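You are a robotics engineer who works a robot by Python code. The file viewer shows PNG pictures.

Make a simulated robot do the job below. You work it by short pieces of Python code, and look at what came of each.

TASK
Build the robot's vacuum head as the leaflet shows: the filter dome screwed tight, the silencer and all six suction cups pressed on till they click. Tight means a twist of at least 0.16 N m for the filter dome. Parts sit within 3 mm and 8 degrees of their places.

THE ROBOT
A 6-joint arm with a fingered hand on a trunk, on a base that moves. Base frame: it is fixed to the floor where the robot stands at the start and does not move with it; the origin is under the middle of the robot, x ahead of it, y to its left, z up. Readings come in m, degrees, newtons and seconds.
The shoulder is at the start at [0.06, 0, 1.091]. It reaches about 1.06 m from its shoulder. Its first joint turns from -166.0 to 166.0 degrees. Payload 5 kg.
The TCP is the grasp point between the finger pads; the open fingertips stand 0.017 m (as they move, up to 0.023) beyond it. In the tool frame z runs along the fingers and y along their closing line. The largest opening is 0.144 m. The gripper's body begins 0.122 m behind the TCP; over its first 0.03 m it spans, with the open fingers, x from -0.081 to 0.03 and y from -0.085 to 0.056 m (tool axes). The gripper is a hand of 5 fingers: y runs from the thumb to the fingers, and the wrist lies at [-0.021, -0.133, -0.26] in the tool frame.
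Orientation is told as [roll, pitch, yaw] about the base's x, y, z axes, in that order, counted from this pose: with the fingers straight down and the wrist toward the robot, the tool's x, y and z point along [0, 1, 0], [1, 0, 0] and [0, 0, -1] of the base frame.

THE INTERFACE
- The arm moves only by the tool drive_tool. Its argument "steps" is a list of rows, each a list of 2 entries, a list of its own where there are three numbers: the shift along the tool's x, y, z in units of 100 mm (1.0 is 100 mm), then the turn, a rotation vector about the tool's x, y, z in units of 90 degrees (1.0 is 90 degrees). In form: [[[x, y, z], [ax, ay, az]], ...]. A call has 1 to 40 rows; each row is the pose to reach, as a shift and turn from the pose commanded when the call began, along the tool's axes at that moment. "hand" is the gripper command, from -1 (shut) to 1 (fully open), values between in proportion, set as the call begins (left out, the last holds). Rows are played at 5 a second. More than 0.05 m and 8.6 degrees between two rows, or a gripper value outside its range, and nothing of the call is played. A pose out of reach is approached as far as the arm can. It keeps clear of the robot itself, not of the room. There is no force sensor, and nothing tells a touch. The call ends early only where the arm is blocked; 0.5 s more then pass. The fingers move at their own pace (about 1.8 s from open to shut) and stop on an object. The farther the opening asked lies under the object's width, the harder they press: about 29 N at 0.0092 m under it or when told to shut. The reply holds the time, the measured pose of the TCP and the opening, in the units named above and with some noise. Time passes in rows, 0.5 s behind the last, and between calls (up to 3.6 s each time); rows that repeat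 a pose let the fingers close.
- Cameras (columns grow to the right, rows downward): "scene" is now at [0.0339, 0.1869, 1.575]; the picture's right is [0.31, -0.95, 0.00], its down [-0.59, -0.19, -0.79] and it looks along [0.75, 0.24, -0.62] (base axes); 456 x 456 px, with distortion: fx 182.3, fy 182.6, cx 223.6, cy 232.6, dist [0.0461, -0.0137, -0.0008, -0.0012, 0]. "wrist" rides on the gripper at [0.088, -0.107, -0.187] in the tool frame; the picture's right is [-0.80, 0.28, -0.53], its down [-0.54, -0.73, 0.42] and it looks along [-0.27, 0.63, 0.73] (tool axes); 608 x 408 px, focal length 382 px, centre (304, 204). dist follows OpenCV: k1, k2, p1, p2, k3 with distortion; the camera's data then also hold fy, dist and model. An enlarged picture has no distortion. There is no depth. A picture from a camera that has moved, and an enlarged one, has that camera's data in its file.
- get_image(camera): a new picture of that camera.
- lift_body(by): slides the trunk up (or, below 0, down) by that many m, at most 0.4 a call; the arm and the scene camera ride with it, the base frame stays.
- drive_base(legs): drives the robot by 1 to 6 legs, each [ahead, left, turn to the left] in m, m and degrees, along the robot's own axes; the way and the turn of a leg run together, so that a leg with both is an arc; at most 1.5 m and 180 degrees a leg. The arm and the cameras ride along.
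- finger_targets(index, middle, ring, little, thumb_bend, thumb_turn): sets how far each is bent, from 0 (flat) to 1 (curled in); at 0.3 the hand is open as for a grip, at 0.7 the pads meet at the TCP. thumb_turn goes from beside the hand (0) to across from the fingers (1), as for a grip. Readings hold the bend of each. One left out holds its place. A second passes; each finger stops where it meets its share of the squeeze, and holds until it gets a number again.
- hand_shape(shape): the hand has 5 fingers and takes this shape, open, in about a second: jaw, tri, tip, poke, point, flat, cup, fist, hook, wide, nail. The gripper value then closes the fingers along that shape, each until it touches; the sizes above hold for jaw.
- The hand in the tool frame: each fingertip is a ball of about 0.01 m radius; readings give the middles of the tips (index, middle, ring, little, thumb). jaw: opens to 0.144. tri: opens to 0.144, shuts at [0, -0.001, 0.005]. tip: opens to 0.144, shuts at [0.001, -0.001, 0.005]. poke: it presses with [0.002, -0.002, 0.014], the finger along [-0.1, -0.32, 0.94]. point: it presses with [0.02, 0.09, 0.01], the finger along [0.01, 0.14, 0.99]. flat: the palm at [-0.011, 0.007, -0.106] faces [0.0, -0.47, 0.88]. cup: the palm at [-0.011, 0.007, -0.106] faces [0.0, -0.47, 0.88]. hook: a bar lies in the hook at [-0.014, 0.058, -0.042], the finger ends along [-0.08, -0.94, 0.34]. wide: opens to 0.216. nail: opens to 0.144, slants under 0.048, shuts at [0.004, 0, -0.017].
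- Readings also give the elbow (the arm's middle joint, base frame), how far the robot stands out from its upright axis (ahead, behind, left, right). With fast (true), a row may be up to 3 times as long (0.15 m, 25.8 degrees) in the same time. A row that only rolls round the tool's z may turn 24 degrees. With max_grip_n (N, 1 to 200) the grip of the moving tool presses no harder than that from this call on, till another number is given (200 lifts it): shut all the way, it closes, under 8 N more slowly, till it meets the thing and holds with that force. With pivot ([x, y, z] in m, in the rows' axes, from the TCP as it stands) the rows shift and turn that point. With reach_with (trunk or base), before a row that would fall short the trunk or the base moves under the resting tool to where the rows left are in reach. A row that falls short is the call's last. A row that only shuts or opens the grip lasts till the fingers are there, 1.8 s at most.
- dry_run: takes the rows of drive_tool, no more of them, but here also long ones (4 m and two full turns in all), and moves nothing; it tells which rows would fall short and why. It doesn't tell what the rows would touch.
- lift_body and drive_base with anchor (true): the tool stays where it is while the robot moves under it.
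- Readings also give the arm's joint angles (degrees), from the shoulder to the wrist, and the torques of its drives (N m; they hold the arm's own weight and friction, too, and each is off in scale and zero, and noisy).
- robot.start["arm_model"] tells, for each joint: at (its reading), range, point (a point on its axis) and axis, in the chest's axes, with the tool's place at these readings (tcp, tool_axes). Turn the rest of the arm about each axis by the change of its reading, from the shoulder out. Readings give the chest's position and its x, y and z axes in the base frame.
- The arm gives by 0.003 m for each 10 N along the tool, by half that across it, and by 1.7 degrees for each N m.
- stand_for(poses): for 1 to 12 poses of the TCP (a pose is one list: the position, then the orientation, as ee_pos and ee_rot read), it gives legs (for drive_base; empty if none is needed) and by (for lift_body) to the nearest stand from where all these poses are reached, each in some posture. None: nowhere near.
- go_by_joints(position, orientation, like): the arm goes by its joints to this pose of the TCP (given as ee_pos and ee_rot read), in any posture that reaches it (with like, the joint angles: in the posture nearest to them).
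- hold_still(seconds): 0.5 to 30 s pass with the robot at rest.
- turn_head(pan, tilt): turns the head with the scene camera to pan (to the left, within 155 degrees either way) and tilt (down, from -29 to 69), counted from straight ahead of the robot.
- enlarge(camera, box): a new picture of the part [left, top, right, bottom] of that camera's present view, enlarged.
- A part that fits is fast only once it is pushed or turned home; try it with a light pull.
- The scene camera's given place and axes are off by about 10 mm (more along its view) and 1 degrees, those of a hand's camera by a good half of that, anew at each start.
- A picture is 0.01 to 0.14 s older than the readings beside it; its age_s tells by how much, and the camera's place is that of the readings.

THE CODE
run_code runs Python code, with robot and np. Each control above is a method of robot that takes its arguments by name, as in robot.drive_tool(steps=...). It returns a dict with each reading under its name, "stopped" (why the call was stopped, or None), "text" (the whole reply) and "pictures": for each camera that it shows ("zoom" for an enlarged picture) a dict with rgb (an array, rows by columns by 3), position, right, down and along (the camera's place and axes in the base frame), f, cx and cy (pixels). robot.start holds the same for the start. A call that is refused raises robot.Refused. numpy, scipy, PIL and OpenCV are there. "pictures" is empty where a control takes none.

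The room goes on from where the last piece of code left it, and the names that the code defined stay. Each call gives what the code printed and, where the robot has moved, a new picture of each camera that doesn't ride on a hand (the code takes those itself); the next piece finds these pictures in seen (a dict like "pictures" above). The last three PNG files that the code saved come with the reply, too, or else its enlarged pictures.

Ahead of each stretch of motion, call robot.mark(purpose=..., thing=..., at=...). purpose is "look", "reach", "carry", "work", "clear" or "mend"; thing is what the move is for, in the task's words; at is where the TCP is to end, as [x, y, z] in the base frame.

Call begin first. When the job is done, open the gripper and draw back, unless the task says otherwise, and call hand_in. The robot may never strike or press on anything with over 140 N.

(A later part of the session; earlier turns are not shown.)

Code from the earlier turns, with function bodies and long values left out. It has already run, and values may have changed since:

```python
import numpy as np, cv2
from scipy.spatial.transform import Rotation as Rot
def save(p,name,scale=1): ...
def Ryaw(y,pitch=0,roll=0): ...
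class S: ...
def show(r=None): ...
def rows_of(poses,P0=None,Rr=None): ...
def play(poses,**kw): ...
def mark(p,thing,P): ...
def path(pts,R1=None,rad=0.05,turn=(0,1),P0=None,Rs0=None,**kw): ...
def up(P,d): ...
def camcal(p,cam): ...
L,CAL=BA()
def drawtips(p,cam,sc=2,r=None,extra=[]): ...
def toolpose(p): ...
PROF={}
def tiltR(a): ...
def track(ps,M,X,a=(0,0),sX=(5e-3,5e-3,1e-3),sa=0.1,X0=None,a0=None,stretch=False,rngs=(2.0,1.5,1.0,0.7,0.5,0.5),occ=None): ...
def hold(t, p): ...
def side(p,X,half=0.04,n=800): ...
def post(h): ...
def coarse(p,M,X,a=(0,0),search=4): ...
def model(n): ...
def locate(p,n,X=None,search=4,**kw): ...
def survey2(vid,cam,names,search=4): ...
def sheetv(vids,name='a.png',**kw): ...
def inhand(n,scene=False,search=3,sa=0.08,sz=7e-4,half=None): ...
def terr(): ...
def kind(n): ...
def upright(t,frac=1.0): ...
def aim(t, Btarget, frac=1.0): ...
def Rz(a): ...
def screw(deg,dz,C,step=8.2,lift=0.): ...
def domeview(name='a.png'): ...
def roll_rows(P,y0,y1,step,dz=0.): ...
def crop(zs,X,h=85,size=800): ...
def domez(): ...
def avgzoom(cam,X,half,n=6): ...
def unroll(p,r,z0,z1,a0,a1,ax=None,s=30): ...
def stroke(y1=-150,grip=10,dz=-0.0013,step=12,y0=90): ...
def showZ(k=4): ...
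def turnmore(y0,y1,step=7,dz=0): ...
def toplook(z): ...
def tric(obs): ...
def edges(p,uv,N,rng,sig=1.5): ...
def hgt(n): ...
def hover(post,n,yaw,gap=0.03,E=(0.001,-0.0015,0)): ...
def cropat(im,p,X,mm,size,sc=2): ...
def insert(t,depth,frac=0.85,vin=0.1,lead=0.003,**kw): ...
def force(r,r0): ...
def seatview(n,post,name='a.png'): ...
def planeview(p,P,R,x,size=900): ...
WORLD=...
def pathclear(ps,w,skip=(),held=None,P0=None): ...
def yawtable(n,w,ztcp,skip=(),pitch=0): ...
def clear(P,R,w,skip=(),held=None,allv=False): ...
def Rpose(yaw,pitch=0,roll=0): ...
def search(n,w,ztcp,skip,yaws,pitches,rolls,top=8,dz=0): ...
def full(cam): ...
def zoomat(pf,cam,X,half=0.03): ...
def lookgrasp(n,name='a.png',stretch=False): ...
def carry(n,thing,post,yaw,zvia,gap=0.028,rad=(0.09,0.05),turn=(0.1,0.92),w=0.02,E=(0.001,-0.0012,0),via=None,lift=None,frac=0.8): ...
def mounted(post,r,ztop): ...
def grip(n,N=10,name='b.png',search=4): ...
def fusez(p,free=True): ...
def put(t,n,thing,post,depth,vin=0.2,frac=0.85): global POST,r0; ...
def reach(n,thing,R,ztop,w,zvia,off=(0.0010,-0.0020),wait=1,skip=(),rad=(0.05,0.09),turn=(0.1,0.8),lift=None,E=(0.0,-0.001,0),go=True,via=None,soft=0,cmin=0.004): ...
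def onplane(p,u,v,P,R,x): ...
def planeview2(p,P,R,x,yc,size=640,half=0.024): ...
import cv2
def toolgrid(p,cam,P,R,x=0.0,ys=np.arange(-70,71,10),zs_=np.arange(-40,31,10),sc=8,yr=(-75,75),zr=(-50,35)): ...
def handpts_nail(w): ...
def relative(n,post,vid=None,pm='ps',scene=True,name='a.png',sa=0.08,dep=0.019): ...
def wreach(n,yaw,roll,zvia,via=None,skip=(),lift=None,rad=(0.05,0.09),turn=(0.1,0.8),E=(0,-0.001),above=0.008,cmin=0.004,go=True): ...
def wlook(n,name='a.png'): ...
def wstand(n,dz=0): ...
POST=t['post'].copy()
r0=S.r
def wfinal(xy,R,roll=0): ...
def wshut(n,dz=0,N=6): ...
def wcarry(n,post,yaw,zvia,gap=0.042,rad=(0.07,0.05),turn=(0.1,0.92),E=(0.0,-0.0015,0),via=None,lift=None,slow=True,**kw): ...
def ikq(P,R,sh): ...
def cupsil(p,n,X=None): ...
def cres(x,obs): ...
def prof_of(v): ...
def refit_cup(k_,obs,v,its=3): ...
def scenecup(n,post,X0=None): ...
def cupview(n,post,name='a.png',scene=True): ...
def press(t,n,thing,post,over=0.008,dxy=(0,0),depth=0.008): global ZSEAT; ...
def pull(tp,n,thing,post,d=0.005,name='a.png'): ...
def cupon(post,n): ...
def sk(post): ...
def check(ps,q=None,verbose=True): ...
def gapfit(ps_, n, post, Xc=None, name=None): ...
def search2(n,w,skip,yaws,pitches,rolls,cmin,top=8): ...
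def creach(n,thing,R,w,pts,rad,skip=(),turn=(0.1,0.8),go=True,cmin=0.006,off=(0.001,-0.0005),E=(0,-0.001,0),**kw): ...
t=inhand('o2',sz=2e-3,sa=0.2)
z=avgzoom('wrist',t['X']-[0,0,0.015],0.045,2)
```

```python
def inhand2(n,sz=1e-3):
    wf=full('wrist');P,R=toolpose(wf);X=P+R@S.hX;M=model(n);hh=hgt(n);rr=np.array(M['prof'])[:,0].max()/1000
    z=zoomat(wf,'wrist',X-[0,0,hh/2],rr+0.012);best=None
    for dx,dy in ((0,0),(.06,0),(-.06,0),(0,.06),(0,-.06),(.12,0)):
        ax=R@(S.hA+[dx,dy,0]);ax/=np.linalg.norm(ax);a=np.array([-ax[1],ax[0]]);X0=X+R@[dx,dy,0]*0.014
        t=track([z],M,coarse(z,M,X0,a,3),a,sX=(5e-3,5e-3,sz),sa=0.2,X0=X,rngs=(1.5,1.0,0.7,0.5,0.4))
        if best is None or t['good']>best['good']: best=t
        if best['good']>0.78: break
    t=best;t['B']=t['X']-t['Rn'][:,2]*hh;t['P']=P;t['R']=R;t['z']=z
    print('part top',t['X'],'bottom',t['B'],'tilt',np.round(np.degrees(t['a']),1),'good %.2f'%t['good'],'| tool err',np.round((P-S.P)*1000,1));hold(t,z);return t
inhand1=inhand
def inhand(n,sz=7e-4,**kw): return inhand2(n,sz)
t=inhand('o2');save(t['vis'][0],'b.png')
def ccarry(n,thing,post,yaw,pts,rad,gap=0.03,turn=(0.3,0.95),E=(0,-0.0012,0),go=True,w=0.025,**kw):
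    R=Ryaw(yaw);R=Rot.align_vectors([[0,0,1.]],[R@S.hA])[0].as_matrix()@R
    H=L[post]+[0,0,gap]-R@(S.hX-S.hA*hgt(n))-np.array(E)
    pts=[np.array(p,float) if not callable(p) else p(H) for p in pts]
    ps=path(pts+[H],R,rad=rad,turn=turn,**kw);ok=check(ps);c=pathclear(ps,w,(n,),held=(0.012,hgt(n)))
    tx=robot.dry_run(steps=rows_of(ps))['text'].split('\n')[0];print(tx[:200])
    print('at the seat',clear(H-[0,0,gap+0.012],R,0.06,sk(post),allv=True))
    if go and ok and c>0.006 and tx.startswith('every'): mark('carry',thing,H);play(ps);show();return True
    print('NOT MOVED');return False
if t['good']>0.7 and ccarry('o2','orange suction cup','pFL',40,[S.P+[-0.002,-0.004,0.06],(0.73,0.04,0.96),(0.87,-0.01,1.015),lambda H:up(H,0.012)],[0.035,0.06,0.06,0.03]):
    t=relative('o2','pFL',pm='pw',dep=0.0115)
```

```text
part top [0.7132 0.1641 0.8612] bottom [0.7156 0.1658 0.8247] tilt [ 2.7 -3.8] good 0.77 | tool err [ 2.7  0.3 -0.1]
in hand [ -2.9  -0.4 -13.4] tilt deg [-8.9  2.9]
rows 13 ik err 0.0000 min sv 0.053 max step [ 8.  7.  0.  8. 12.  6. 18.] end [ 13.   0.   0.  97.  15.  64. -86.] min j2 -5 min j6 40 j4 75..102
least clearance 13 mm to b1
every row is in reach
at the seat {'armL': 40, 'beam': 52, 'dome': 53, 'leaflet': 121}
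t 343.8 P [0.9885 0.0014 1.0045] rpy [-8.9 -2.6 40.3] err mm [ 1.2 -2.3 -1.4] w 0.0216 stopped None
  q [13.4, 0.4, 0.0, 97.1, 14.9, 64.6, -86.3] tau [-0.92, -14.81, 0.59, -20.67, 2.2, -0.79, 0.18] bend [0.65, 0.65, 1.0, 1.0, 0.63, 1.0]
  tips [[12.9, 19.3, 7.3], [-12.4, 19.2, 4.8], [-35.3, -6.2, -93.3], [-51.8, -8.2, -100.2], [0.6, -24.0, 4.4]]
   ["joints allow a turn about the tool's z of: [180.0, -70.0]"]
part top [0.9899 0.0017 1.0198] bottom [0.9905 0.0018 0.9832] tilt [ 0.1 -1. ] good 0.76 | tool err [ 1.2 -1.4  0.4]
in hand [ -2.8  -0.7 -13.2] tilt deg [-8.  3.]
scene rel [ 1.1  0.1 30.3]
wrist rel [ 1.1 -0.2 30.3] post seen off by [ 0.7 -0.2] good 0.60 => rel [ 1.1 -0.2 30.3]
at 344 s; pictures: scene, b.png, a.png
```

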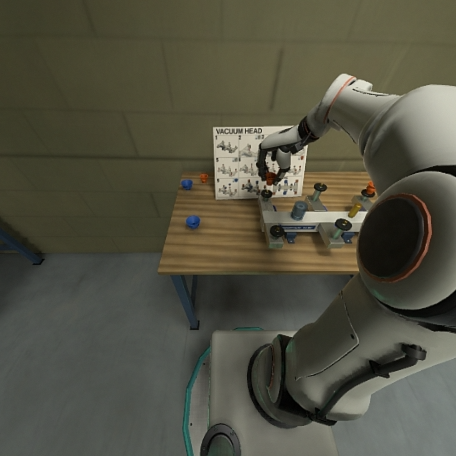

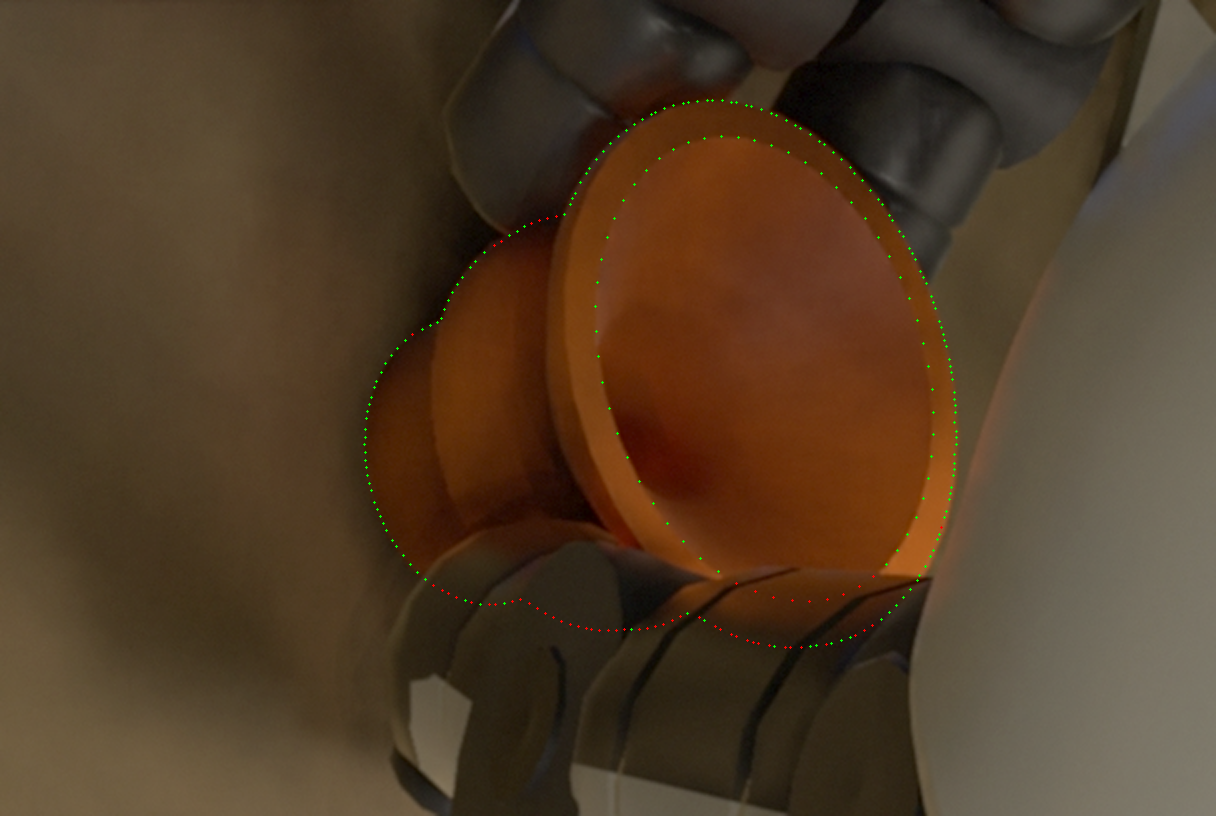

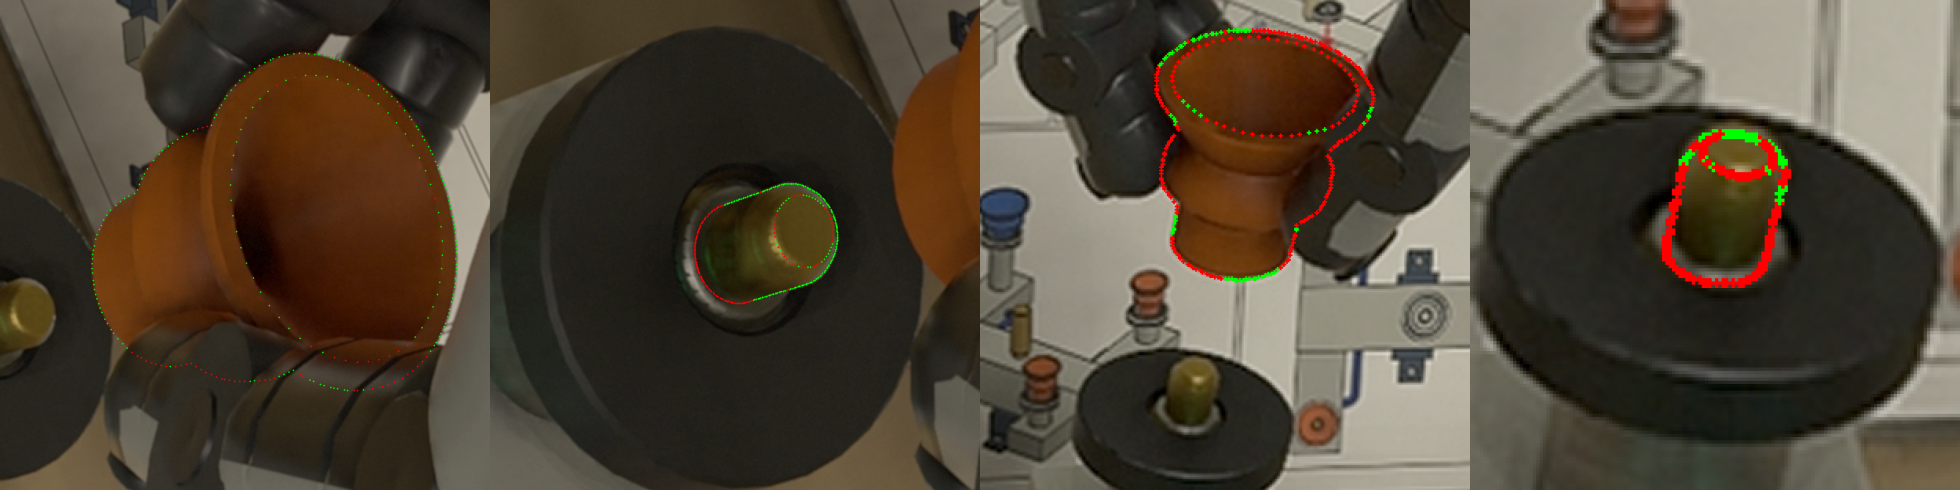

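```python
def seatcup(t,n,thing,post,bias=(0.0003,0,0)):
    t['rel']=t['rel']+bias;t['post']=t['B']-t['rel']
    t=put(t,n,thing,post,0.008,vin=0.1,frac=1.0);dep=(t['B']-POST)[2]
    if t['F'][2]>-5 and dep<-0.005 and np.abs(np.degrees(t['a'])).max()<3:
        tp=press(t,n,thing,post);tq=pull(tp,n,thing,post,name='c.png');return t,tp,tq
    print('NOT PRESSED');return t,None,None
t,tp,tq=seatcup(t,'o2','orange suction cup','pFL')
```

```text
t 345.3 P [0.9857 0.0027 0.9736] rpy [-8.3 -3.4 40.2] err mm [-0.6 -1.3  6. ] w 0.0218 stopped None
  q [13.7, 1.0, 0.0, 101.1, 19.5, 60.2, -88.7] tau [-1.7, -8.84, 0.96, -11.45, 0.47, -0.32, 0.03] bend [0.65, 0.64, 1.0, 1.0, 0.63, 1.0]
  tips [[12.9, 19.3, 7.3], [-11.8, 20.7, 5.4], [-35.3, -6.2, -93.3], [-51.8, -8.2, -100.2], [-1.3, -23.4, 4.0]]
   ["joints allow a turn about the tool's z of: [30.0, -70.0]"]
force [ -0.1809  -1.6645 -13.8899]
part top [0.9883 0.0053 0.99  ] bottom [0.9884 0.0042 0.9534] tilt [-1.7 -0.1] good 0.76 | tool err [0.5 0.5 8.1]
in hand [ -3.8   0.6 -13.8] tilt deg [-9.4  4.9]
bottom rel. to post top [-0.7  2.2  0.5]
NOT PRESSED
at 345 s; pictures: scene, a.png
```

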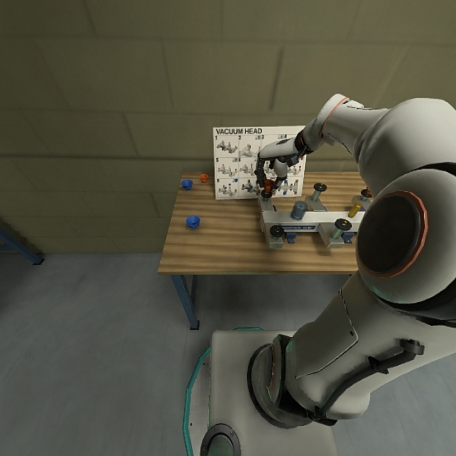

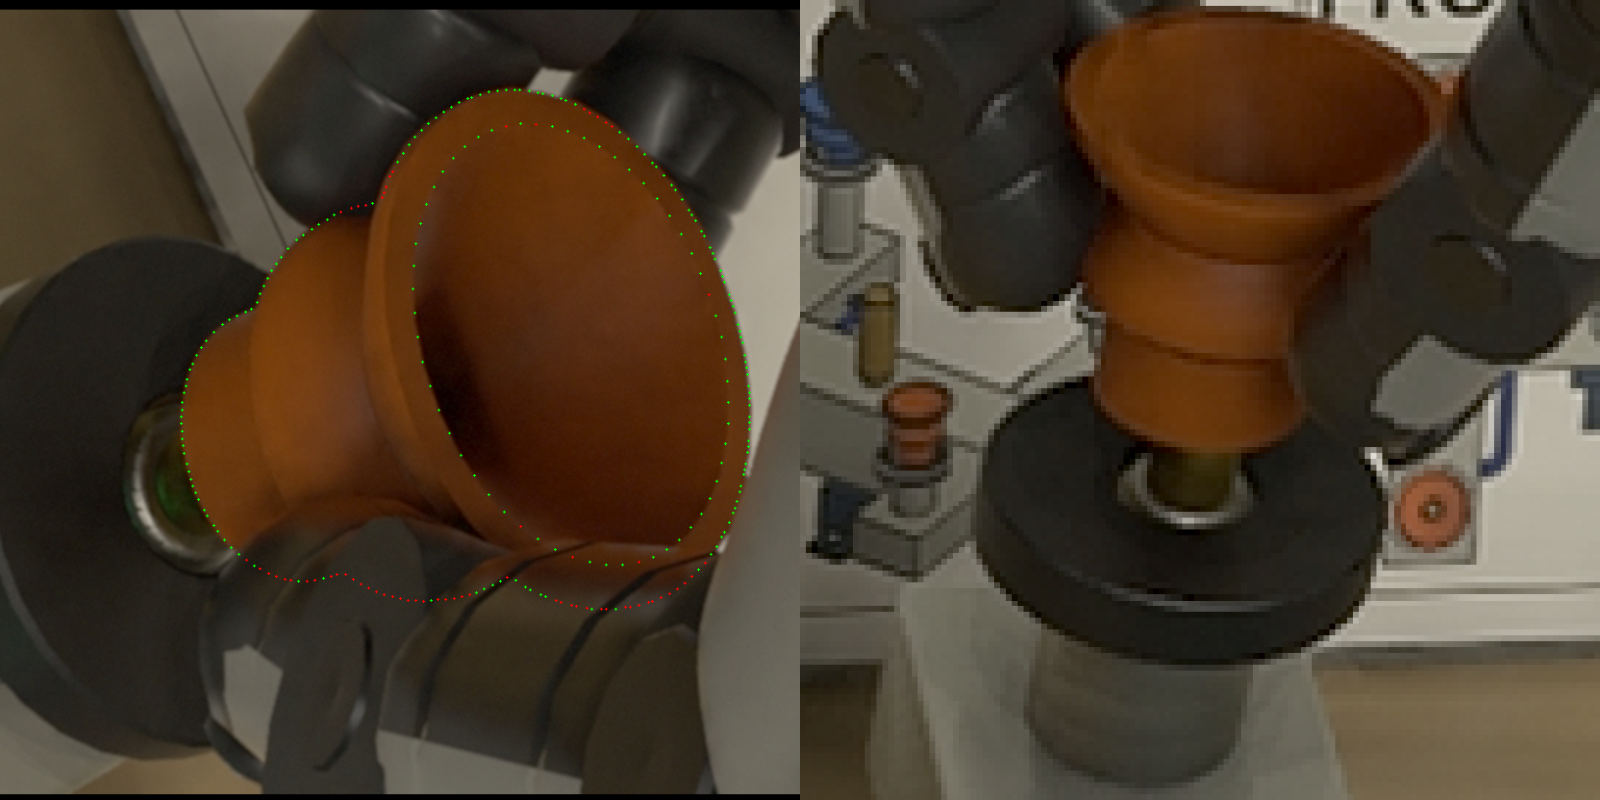

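```python
def relnow(n,post,name='a.png'):
    t=inhand(n,sz=1e-3);Xp=L[post];M={'prof':[(6.5,-12.01),(7.15,-12.5),(7.4,-13.2)],'top':[(4.95,-12.0)]}
    res=[];ims=[]
    for cam,half in (('wrist',0.03),('scene',0.05)):
        z=avgzoom(cam,Xp-[0,0,0.002],half,3);o=camcal(z,cam)[1];d=Xp-o;g=d[:2]/d[2];u=-d[:2]/np.linalg.norm(d[:2])
        occ=lambda p_,X,uv:((X[:,:2]-Xp[:2])@u>0.001)
        occw=lambda p_,X,uv:((X[:,:2]-Xp[:2])@u>-0.002)&(np.linalg.norm(X[:,:2]-Xp[:2],axis=1)>0.018)
        fw=track(z,{'prof':PROF['w']['prof'],'top':[22.3]},Xp-[0,0,0.012],sX=(2e-3,2e-3,1e-5),sa=1e-5,rngs=(2.5,1.5,0.8,0.5),occ=occw)
        fp=track(z,M,np.r_[fw['X'][:2],Xp[2]],sX=(1e-3,1e-3,1e-5),sa=1e-5,rngs=(0.8,0.6,0.4),occ=occ)
        X0=t['X']+(0 if cam=='wrist' else 1)*np.r_[fw['X'][:2]-res[0][3][:2],0] if res else t['X']
        tc=track(z,model(n),coarse(z,model(n),X0,t['a'],2),t['a'],sX=(3e-3,3e-3,1e-5),sa=1e-5,rngs=(0.8,0.5)) if cam=='scene' else t
        B=tc['X']-t['Rn'][:,2]*hgt(n);res.append((B-fp['X'],B-fw['X']-[0,0,0.012],g,fw['X']))
        print(cam,'vs post',np.round((B-fp['X'])*1000,1),'vs washer',np.round(res[-1][1]*1000,1),'g',np.round(g,2))
        ims+=[cropat(fp['vis'][0],z,Xp-[0,0,0.008],16,490),cropat(fw['vis'][0],z,Xp-[0,0,0.008],30,490)]
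    save(np.hstack(ims),name);t['res']=res;return t
t=relnow('o2','pFL')
```

```text
part top [0.9883 0.0051 0.9902] bottom [0.9885 0.0039 0.9536] tilt [-1.9 -0.3] good 0.75 | tool err [0.5 0.5 8.1]
in hand [ -3.7   0.5 -14.1] tilt deg [-9.3  5.2]
wrist vs post [-0.5  0.9  0.7] vs washer [-0.4  0.4  0.7] g [-0.08 -0.84]
scene vs post [-1.8 -1.4  0.7] vs washer [-1.2 -0.8  0.7] g [-0.43 -1.41]
at 345 s; pictures: a.png
```

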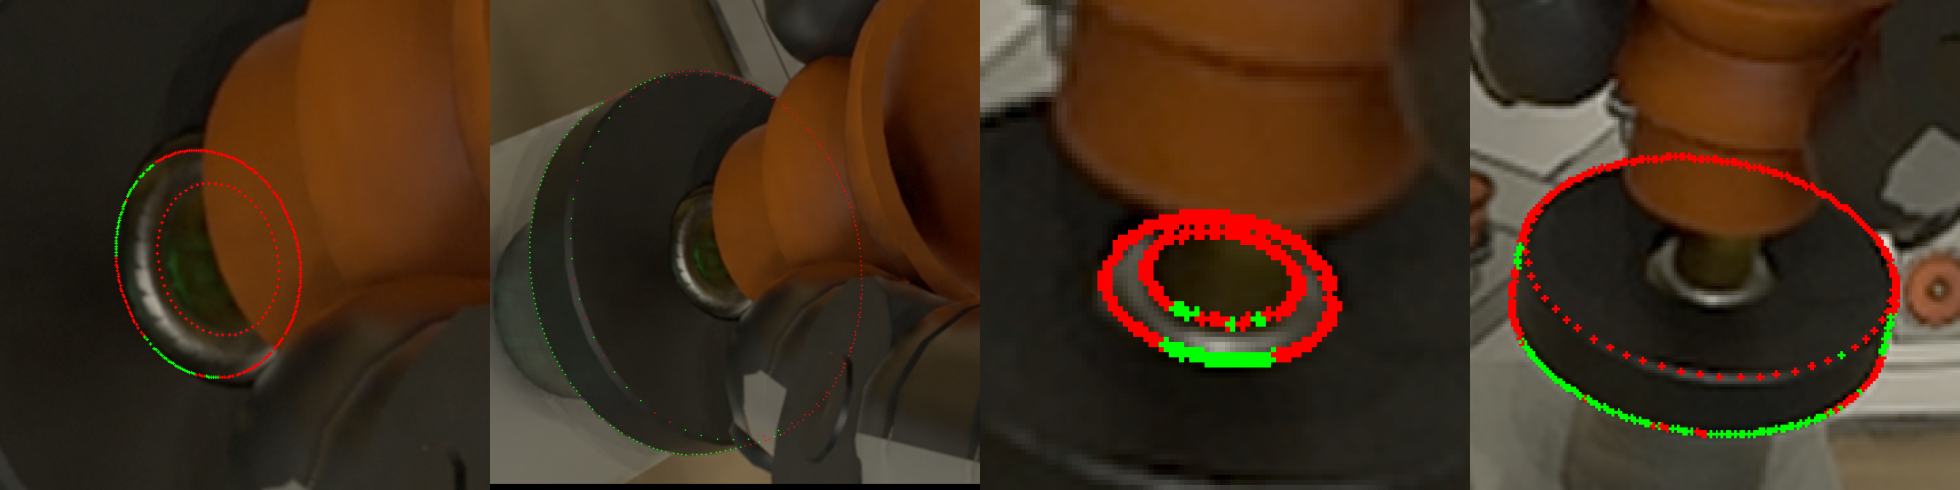

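```python
G=S.P+[0.0005,-0.002,0.0095]
mark('mend','orange suction cup',G);play([(S.P+[0,0,0.007],S.R),(G,S.R)]);show();print(force(S.r,r0))
t=relnow('o2','pFL')
```

```text
t 346.0 P [ 0.9883 -0.0004  0.9751] rpy [-8.1 -3.3 40.2] err mm [ 1.5 -2.3 -2. ] w 0.0214 stopped None
  q [13.9, 0.7, 0.0, 101.0, 19.0, 61.0, -88.7] tau [0.11, -14.76, 0.65, -20.17, 2.36, -0.72, 0.07] bend [0.65, 0.65, 1.0, 1.0, 0.63, 1.0]
  tips [[12.9, 19.3, 7.3], [-12.4, 19.7, 4.4], [-35.3, -6.2, -93.3], [-51.8, -8.2, -100.2], [0.2, -23.3, 4.6]]
   ["joints allow a turn about the tool's z of: [30.0, -70.0]"]
[ 0.5866 -0.781   0.1764]
part top [ 0.989  -0.0004  0.9905] bottom [ 0.9886 -0.0002  0.9539] tilt [0.3 0.6] good 0.79 | tool err [ 0.5 -1.8 -0.4]
in hand [ -2.8  -0.7 -13.6] tilt deg [-8.3  2.6]
wrist vs post [-0.2 -1.9  1. ] vs washer [ 0.2 -2.1  1. ] g [-0.07 -0.85]
scene vs post [-1.1 -4.1  1. ] vs washer [-0.5 -3.5  1. ] g [-0.43 -1.41]
at 346 s; pictures: scene, a.png
```

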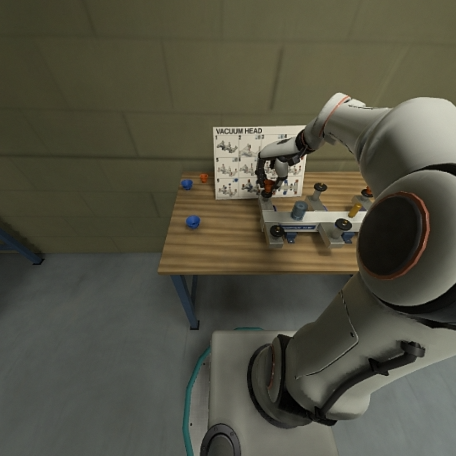

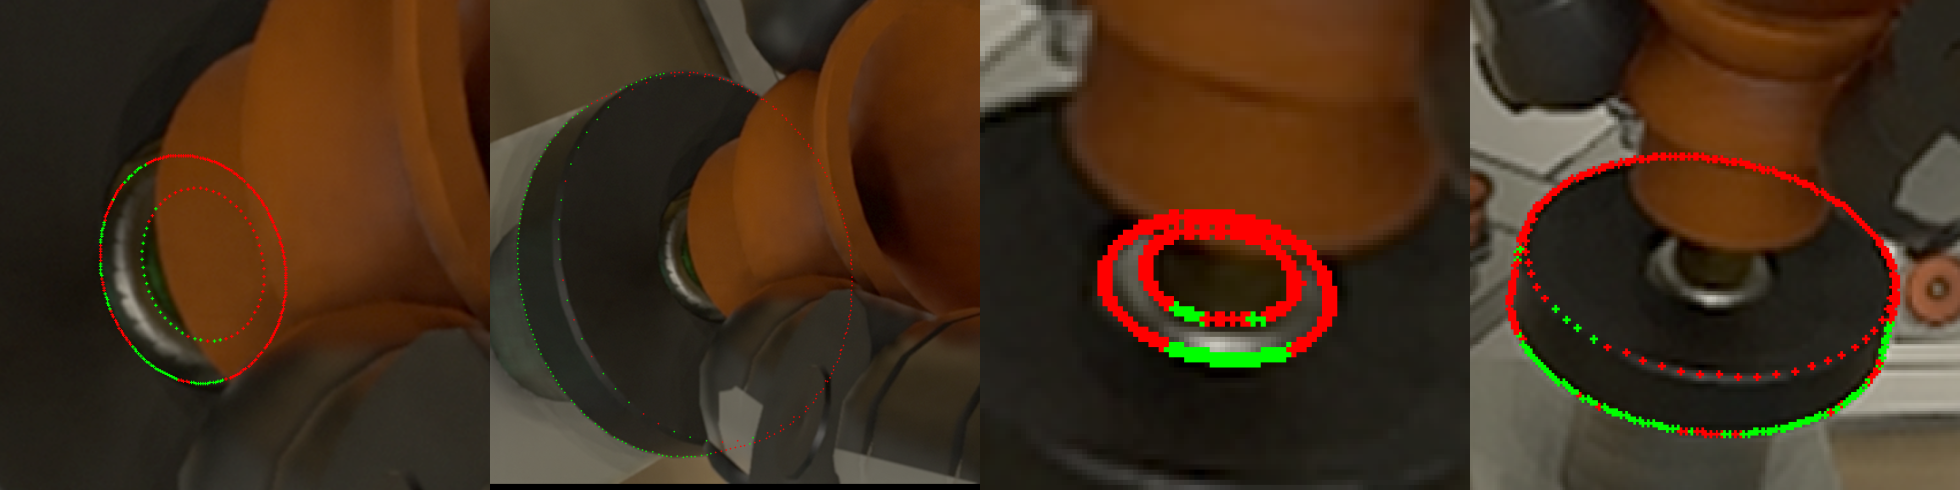

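```python
G=S.P+[0.0001,0.0002,-0.0085]
mark('mend','orange suction cup',G);play(path([G],vmax=0.07,v0=0.07,v1=0.05));show();F=force(S.r,r0);print('force',F)
t=seatview('o2','pFL');dep=(t['B']-POST)[2]
if F[2]>-5 and dep<-0.005:
    tp=press(t,'o2','orange suction cup','pFL',depth=0.0075);tq=pull(tp,'o2','orange suction cup','pFL',name='c.png')
```

```text
t 347.1 P [0.9875 0.0002 0.9673] rpy [-8.  -3.2 40.2] err mm [ 0.6 -1.9 -1.3] w 0.0213 stopped None
  q [13.9, 0.9, 0.0, 101.9, 19.8, 60.0, -89.1] tau [0.23, -14.85, 0.79, -20.53, 2.25, -0.77, 0.08] bend [0.65, 0.65, 1.0, 1.0, 0.63, 1.0]
  tips [[12.9, 19.3, 7.3], [-12.4, 19.7, 4.4], [-35.3, -6.2, -93.3], [-51.8, -8.2, -100.2], [0.2, -23.3, 4.6]]
   ["joints allow a turn about the tool's z of: [30.0, -70.0]"]
force [ 0.9485 -0.9412  0.5133]
part top [ 0.9894 -0.0005  0.9824] bottom [ 0.9889 -0.0004  0.9458] tilt [0.1 0.8] good 0.77 | tool err [ 0.9 -2.1  0.1]
in hand [ -2.8  -0.8 -13.6] tilt deg [-8.5  2.5]
bottom rel. to post top [-0.2 -2.5 -7. ]
t 348.0 P [0.9869 0.0004 0.9643] rpy [-8.3 -3.5 40.1] err mm [ 0.  -1.7  8.2] w 0.0217 stopped None
  q [13.8, 0.9, 0.0, 102.7, 20.7, 58.7, -89.4] tau [-1.64, -8.35, 0.64, -13.81, 1.04, -1.01, -0.02] bend [0.65, 0.65, 1.0, 1.0, 0.63, 1.0]
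  tips [[13.2, 18.0, 5.7], [-12.5, 19.6, 4.1], [-35.3, -6.2, -93.3], [-51.8, -8.2, -100.2], [0.2, -23.3, 4.6]]
   ["joints allow a turn about the tool's z of: [30.0, -70.0]"]
force [ -0.4752   2.7061 -13.1341]
part top [ 0.9889 -0.0001  0.9806] bottom [0.9891 0.0002 0.944 ] tilt [ 0.5 -0.3] good 0.77 | tool err [ 0.4 -1.5  9.7]
in hand [ -3.   -0.7 -14.6] tilt deg [-7.8  3.4]
bottom rel. to post top [ 0.  -1.9 -8.8]
t 348.9 P [0.9868 0.0001 0.9664] rpy [-8.1 -3.  40.3] err mm [-0.1 -2.1 -2.7] w 0.0209 stopped None
  q [13.8, 1.0, 0.0, 102.1, 19.7, 59.9, -89.0] tau [-0.5, -16.34, 0.65, -24.67, 3.41, -1.1, 0.1] bend [0.65, 0.65, 1.0, 1.0, 0.63, 1.0]
  tips [[13.2, 18.0, 5.7], [-12.5, 19.6, 4.1], [-35.3, -6.2, -93.3], [-51.8, -8.2, -100.2], [0.2, -23.3, 4.6]]
   ["joints allow a turn about the tool's z of: [30.0, -70.0]"]
force [-0.6801  2.6991  5.0075]
part top [ 0.9879 -0.0003  0.981 ] bottom [0.988  0.0001 0.9444] tilt [ 0.6 -0.1] good 0.77 | tool err [-0.7 -1.8 -1.7]
in hand [ -2.8  -0.9 -13.3] tilt deg [-7.5  2.8]
scene: rose by 0.0 mm, across -0.1; good 0.35 0.38 | seat vs nominal 1.1
wrist: rose by 0.4
at 349 s; pictures: scene, a.png, c.png
```

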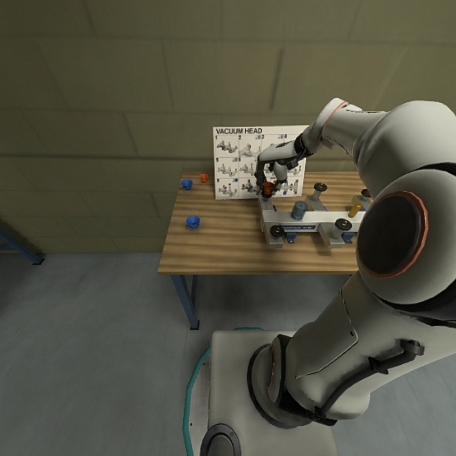

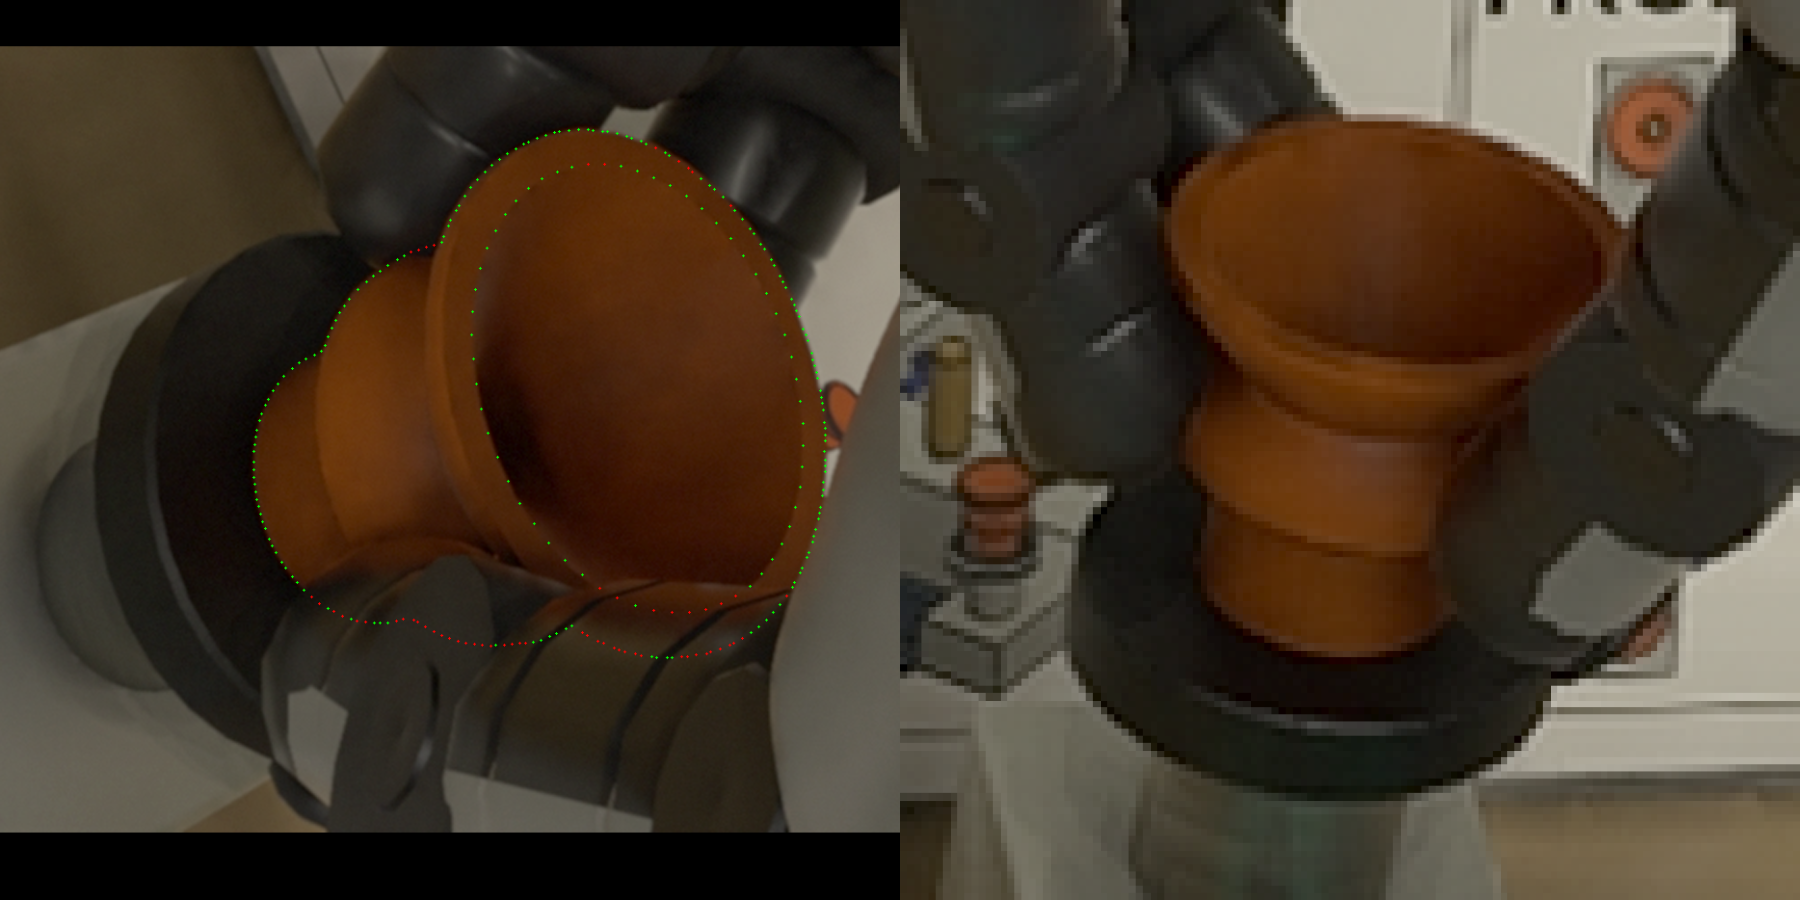

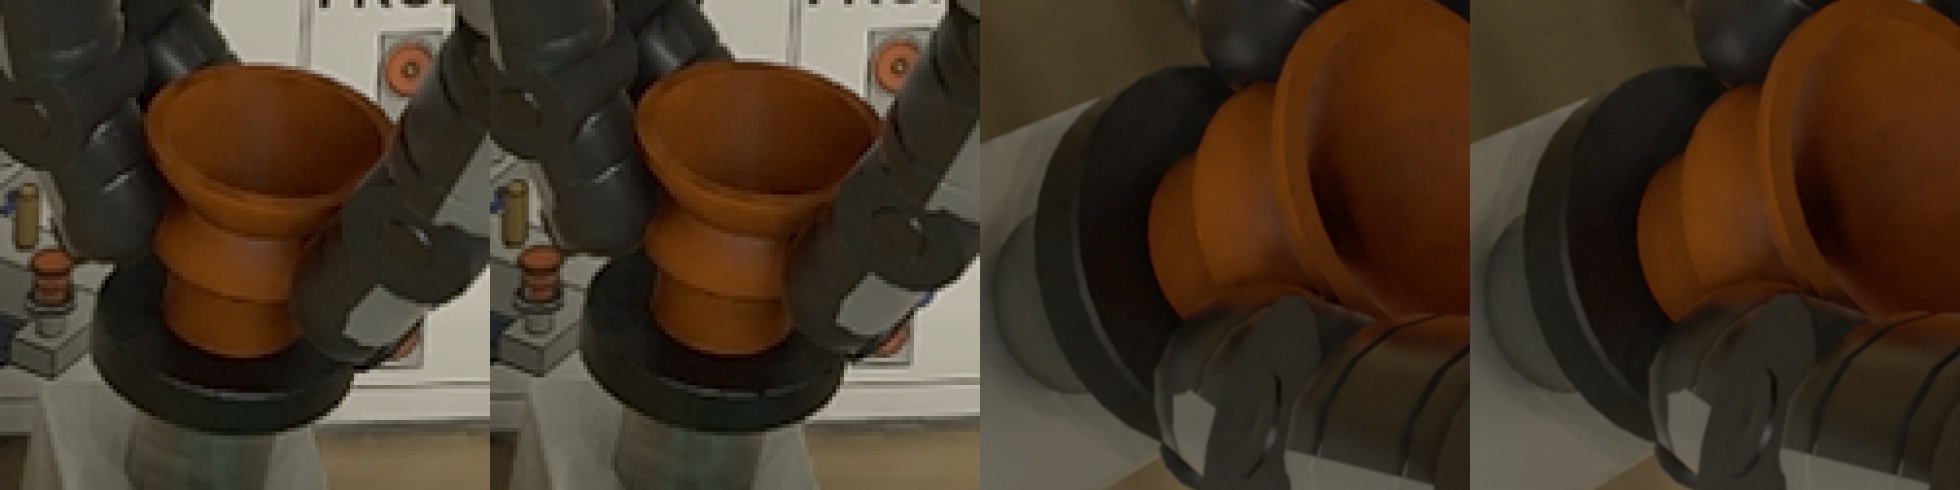

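```python
cupon('pFL','o')
A=dict(n='o1',thing='orange suction cup',R=Rpose(8,4.5,16),w=0.054,pts=[np.r_[S.P[:2],1.02],(0.85,0.0,1.005),(0.705,0.08,0.94),lambda G:G+[-0.006,-0.003,0.055]],rad=[0.03,0.07,0.06,0.035],skip=sk('pFL'),turn=(0.08,0.6))
if creach(**A):
    f=lookgrasp('o1')
```

```text
rows 16 ik err 0.0000 min sv 0.037 max step [ 8.  9.  0. 14. 14.  8. 20.] end [-22.  52.   0.  45. -44.  55.   7.] min j2 -4 min j6 44 j4 41..102
least clearance 17 mm to leaflet
own/leaflet clearance 7.7
every row is in reach
t 354.3 P [0.7192 0.2556 0.8467] rpy [-16.1  -4.2   9.2] err mm [ 2.5 -0.7 -1. ] w 0.053 stopped None
  q [-22.2, 51.3, 0.0, 46.6, -44.2, 54.5, 7.3] tau [-0.55, -28.03, 0.31, -21.25, -1.53, -1.89, 0.09] bend [0.54, 0.55, 0.95, 0.96, 0.55, 1.0]
  tips [[13.5, 36.6, 6.3], [-12.2, 37.5, 5.8], [-34.2, -9.7, -77.9], [-51.0, -11.5, -88.1], [-0.1, -38.3, 3.1]]
   ["joints allow a turn about the tool's z of: [30.0, -40.0]"]
o1 seen off by [-2.6 -2.2] good 0.86 st [-0. -0.] in tool [ -0.4  -0.6 -13.2] corr [-3.4 -2.   0. ] tool err [ 0.8 -1.2  0.3]
at 354 s; pictures: scene, a.png
```

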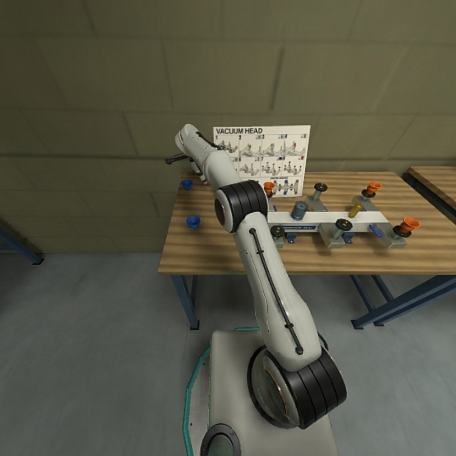

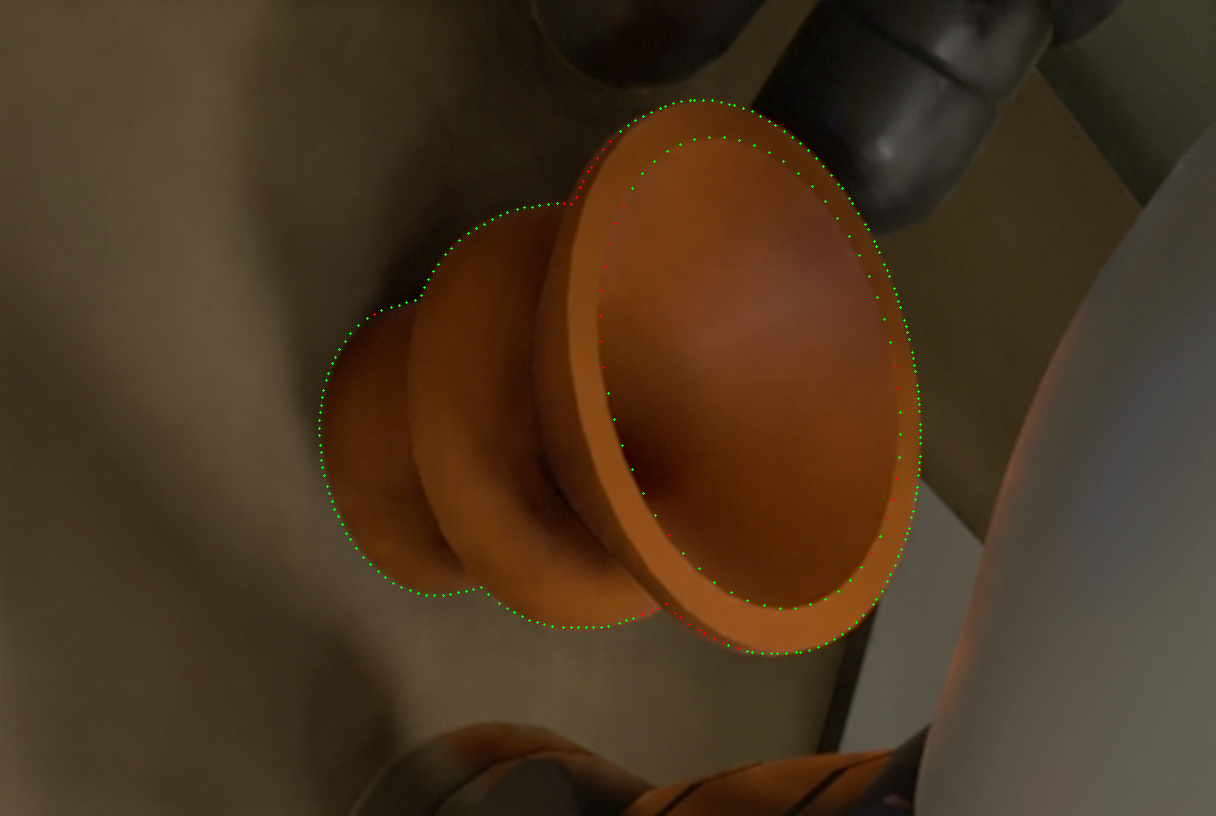

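```python
def grip(n,N=10,name='b.png'):
    c=S.corr if np.linalg.norm(S.corr)>0.0015 else np.zeros(3)
    S.hX=S.hX-S.R.T@c
    play([(S.P+c,S.R)]*(1 if not c.any() else 4),hand=-1,max_grip_n=N);show();WORLD.pop(n,None)
    t=inhand(n,sz=1e-3);save(t['vis'][0],name);return t
S.corr=S.corr*0.6
t=grip('o1',15)
if t['good']>0.7 and 0.019<S.r['gripper_width']<0.027:
    if ccarry('o1','orange suction cup','pNL',62,[S.P+[-0.005,-0.004,0.055],(0.71,0.07,0.945),(0.87,-0.11,1.015),lambda H:up(H,0.012)],[0.035,0.06,0.07,0.03],turn=(0.35,0.95)):
        t=relative('o1','pNL',pm='pw',dep=0.0115)
```

```text
t 355.5 P [0.7162 0.2549 0.8467] rpy [-16.1  -4.2   9.2] err mm [ 1.6 -0.2 -1. ] w 0.0199 stopped None
  q [-22.4, 51.2, 0.0, 46.7, -44.4, 54.6, 7.5] tau [0.02, -27.33, 0.81, -21.11, -1.63, -1.7, 0.12] bend [0.63, 0.63, 0.95, 0.96, 0.63, 1.0]
  tips [[13.6, 19.5, 6.9], [-12.2, 21.3, 6.4], [-34.2, -9.7, -77.9], [-51.0, -11.5, -88.1], [-0.3, -25.9, 4.7]]
   ["joints allow a turn about the tool's z of: [30.0, -40.0]"]
part top [0.7162 0.2529 0.8609] bottom [0.7167 0.2538 0.8243] tilt [ 1.4 -0.8] good 0.79 | tool err [1.4 0.1 0.7]
in hand [ -3.3  -1.4 -12.2] tilt deg [-14.9   2.9]
rows 17 ik err 0.0000 min sv 0.039 max step [10.  9.  0. 13. 13. 12. 21.] end [  28.  -26.    0.  122.   16.   88. -129.] min j2 -26 min j6 42 j4 43..122
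least clearance 19 mm to leaflet
every row is in reach
at the seat {'armL': 43, 'beam': 57, 'dome': 100, 'pFL_977': 122}
t 359.4 P [ 0.989  -0.1979  1.0075] rpy [-15.2  -3.   62.3] err mm [ 1.2 -2.3  0.5] w 0.0208 stopped None
  q [27.8, -26.6, 0.0, 121.8, 16.0, 88.2, -128.6] tau [-0.98, -4.93, 1.08, -20.17, 3.35, 0.32, 0.18] bend [0.65, 0.65, 1.0, 1.0, 0.63, 1.0]
  tips [[11.8, 19.1, 5.7], [-12.1, 20.0, 5.5], [-36.3, -6.3, -92.5], [-51.4, -8.5, -100.3], [0.1, -24.0, 3.1]]
   ["joints allow a turn about the tool's z of: [0.0, -40.0]"]
part top [ 0.9889 -0.1987  1.0214] bottom [ 0.9894 -0.1965  0.9849] tilt [ 3.4 -0.9] good 0.76 | tool err [-0.2 -2.7  1.6]
in hand [ -3.6  -0.7 -12.3] tilt deg [-11.6   2.2]
scene rel [ 0.1  2.4 31.9]
wrist rel [ 0.6  2.3 31.9] post seen off by [-0.7 -1.1] good 0.59 => rel [ 0.4  2.8 31.4]
at 359 s; pictures: scene, b.png, a.png
```

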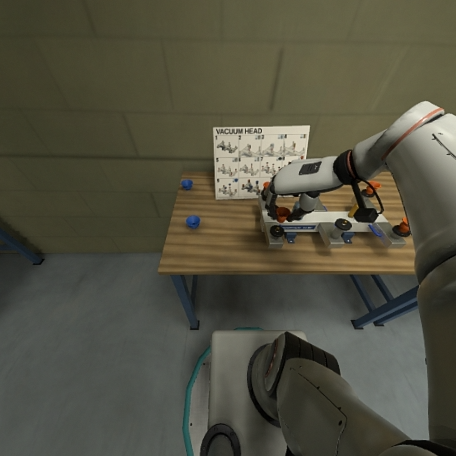

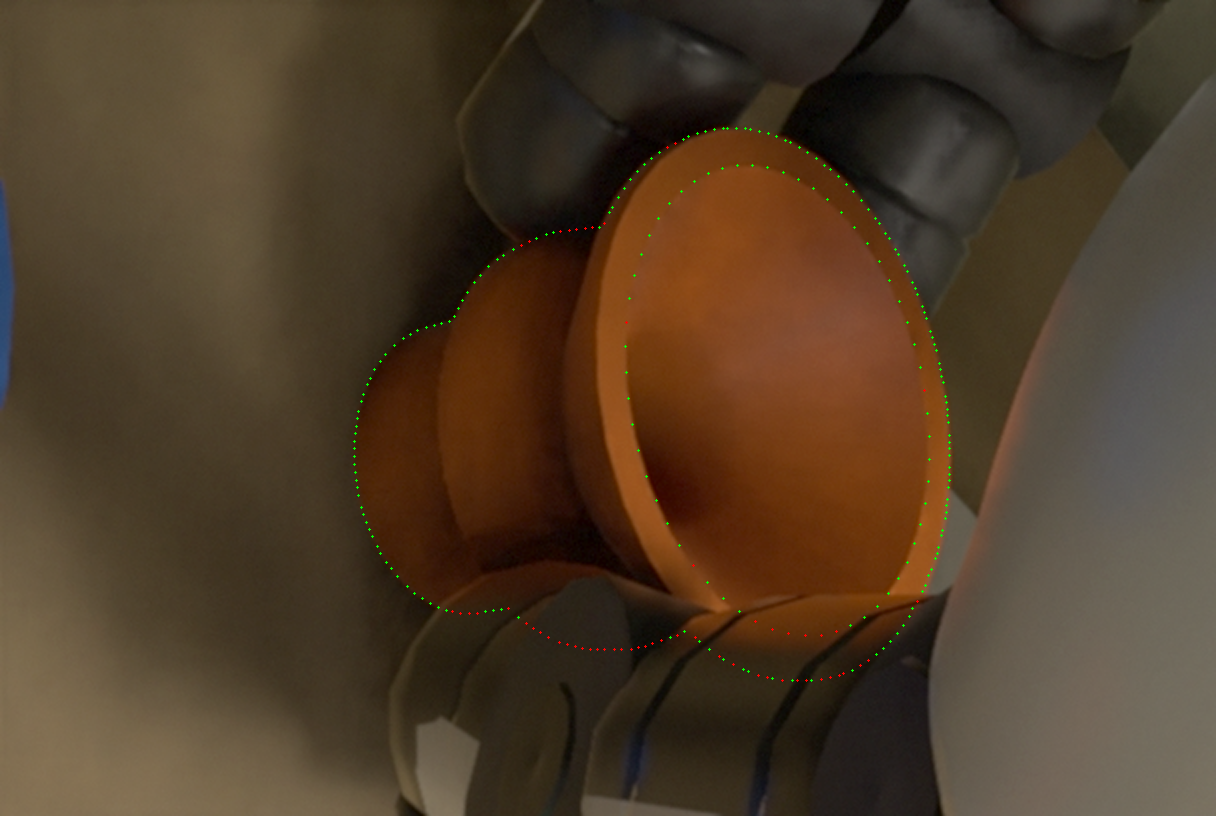

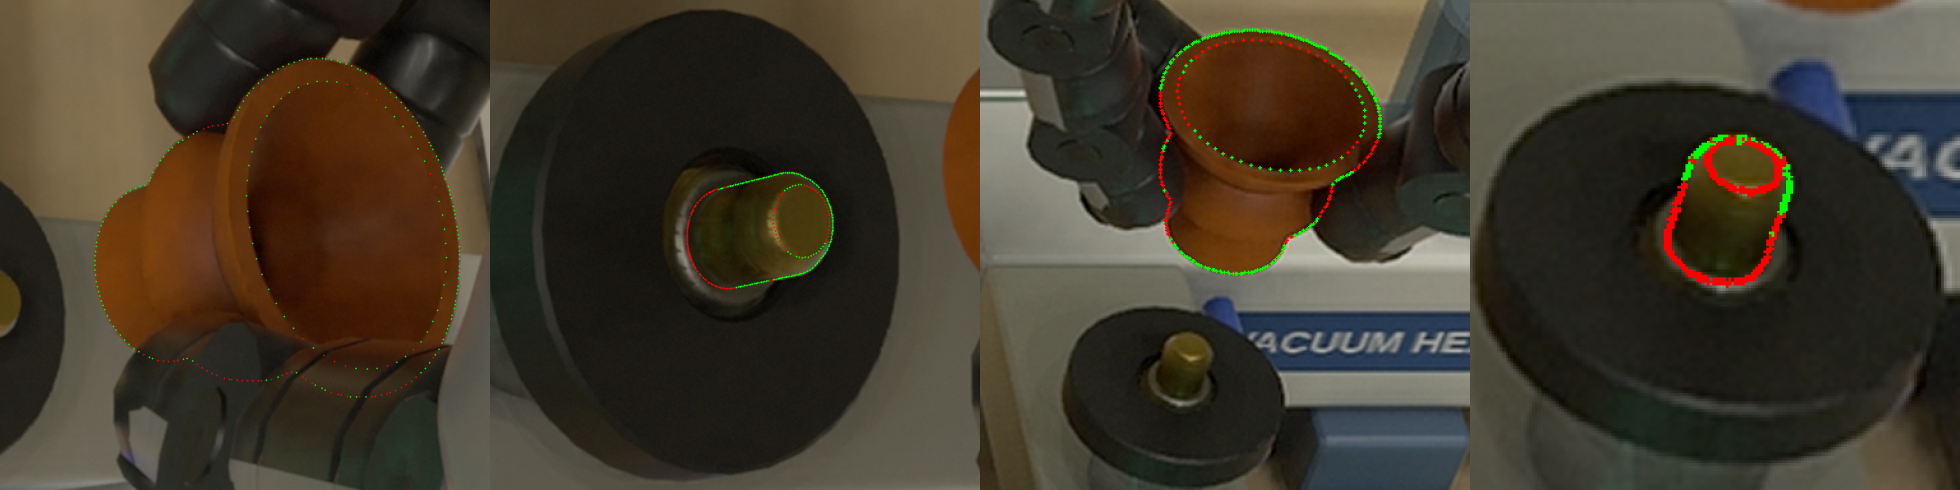

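```python
def seatcup(t,n,thing,post,rel,d1=0.007):
    t['rel']=np.array(rel)/1000;t['post']=t['B']-t['rel']
    t=put(t,n,thing,post,d1,vin=0.09,frac=1.0);dep=(t['B']-POST)[2]
    if t['F'][2]>-4.5 and dep<-d1+0.0025 and np.abs(np.degrees(t['a'])).max()<3:
        tp=press(t,n,thing,post,depth=d1+0.0008);tq=pull(tp,n,thing,post,name='c.png');return t,tp,tq
    print('NOT PRESSED');return t,None,None
t,tp,tq=seatcup(t,'o1','orange suction cup','pNL',[0.6,3.8,30.3])
```

```text
t 361.6 P [ 0.9894 -0.1995  0.9685] rpy [-11.4  -2.   62.1] err mm [ 1.9 -1.5 -1.3] w 0.0214 stopped None
  q [27.1, -24.0, 0.0, 124.6, 16.3, 85.7, -128.2] tau [-0.5, -5.61, 0.31, -19.24, 3.28, 0.33, 0.11] bend [0.65, 0.65, 1.0, 1.0, 0.63, 1.0]
  tips [[11.8, 19.1, 5.7], [-12.1, 20.0, 5.5], [-36.3, -6.3, -92.5], [-51.4, -8.5, -100.3], [0.1, -24.0, 3.1]]
   ["joints allow a turn about the tool's z of: [10.0, -50.0]"]
force [ 0.3362 -0.7036 -0.0108]
part top [ 0.9894 -0.1983  0.9829] bottom [ 0.9893 -0.1985  0.9463] tilt [-0.5  0.1] good 0.78 | tool err [ 0.2 -0.2 -0.1]
in hand [ -3.4  -1.  -12.8] tilt deg [-11.9   2.2]
bottom rel. to post top [ 0.5  1.8 -8.2]
t 362.5 P [ 0.9896 -0.1996  0.9642] rpy [-11.9  -2.2  62. ] err mm [ 2.2 -1.6  6.6] w 0.0229 stopped None
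  q [27.0, -24.2, 0.0, 125.6, 17.2, 84.5, -128.4] tau [-1.23, -2.42, 0.79, -11.91, 1.37, 0.13, 0.13] bend [0.66, 0.65, 1.0, 1.0, 0.63, 1.0]
  tips [[12.8, 17.5, 5.1], [-12.9, 20.0, 3.8], [-36.3, -6.3, -92.5], [-51.4, -8.5, -100.3], [0.1, -24.0, 3.1]]
   ["joints allow a turn about the tool's z of: [10.0, -50.0]"]
force [ -0.8427  -2.4929 -13.4424]
part top [ 0.9897 -0.1999  0.9802] bottom [ 0.9898 -0.1997  0.9436] tilt [ 0.4 -0.2] good 0.78 | tool err [ 0.1 -1.4  7.8]
in hand [ -3.7  -1.6 -14.5] tilt deg [-11.4   2.2]
bottom rel. to post top [  1.    0.7 -10.9]
t 363.4 P [ 0.9883 -0.1996  0.9662] rpy [-11.5  -1.9  62.1] err mm [ 0.8 -1.6 -4.4] w 0.0205 stopped None
  q [26.9, -23.9, 0.0, 124.8, 16.3, 85.4, -128.1] tau [-0.95, -7.12, 0.89, -24.16, 5.46, 0.72, 0.12] bend [0.65, 0.65, 1.0, 1.0, 0.63, 1.0]
  tips [[11.7, 17.7, 6.2], [-11.1, 20.7, 4.9], [-36.3, -6.3, -92.5], [-51.4, -8.5, -100.3], [0.3, -23.0, 4.4]]
   ["joints allow a turn about the tool's z of: [10.0, -50.0]"]
force [-1.8029  3.3509  8.1674]
part top [ 0.9894 -0.2003  0.9806] bottom [ 0.9895 -0.2     0.944 ] tilt [ 0.4 -0. ] good 0.78 | tool err [ 0.1 -1.7 -2.9]
in hand [ -3.   -1.5 -12.6] tilt deg [-10.9   1.9]
scene: rose by 0.1 mm, across -0.0; good 0.35 0.51 | seat vs nominal 1.3
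wrist: rose by 0.4
at 363 s; pictures: scene, a.png, c.png
```

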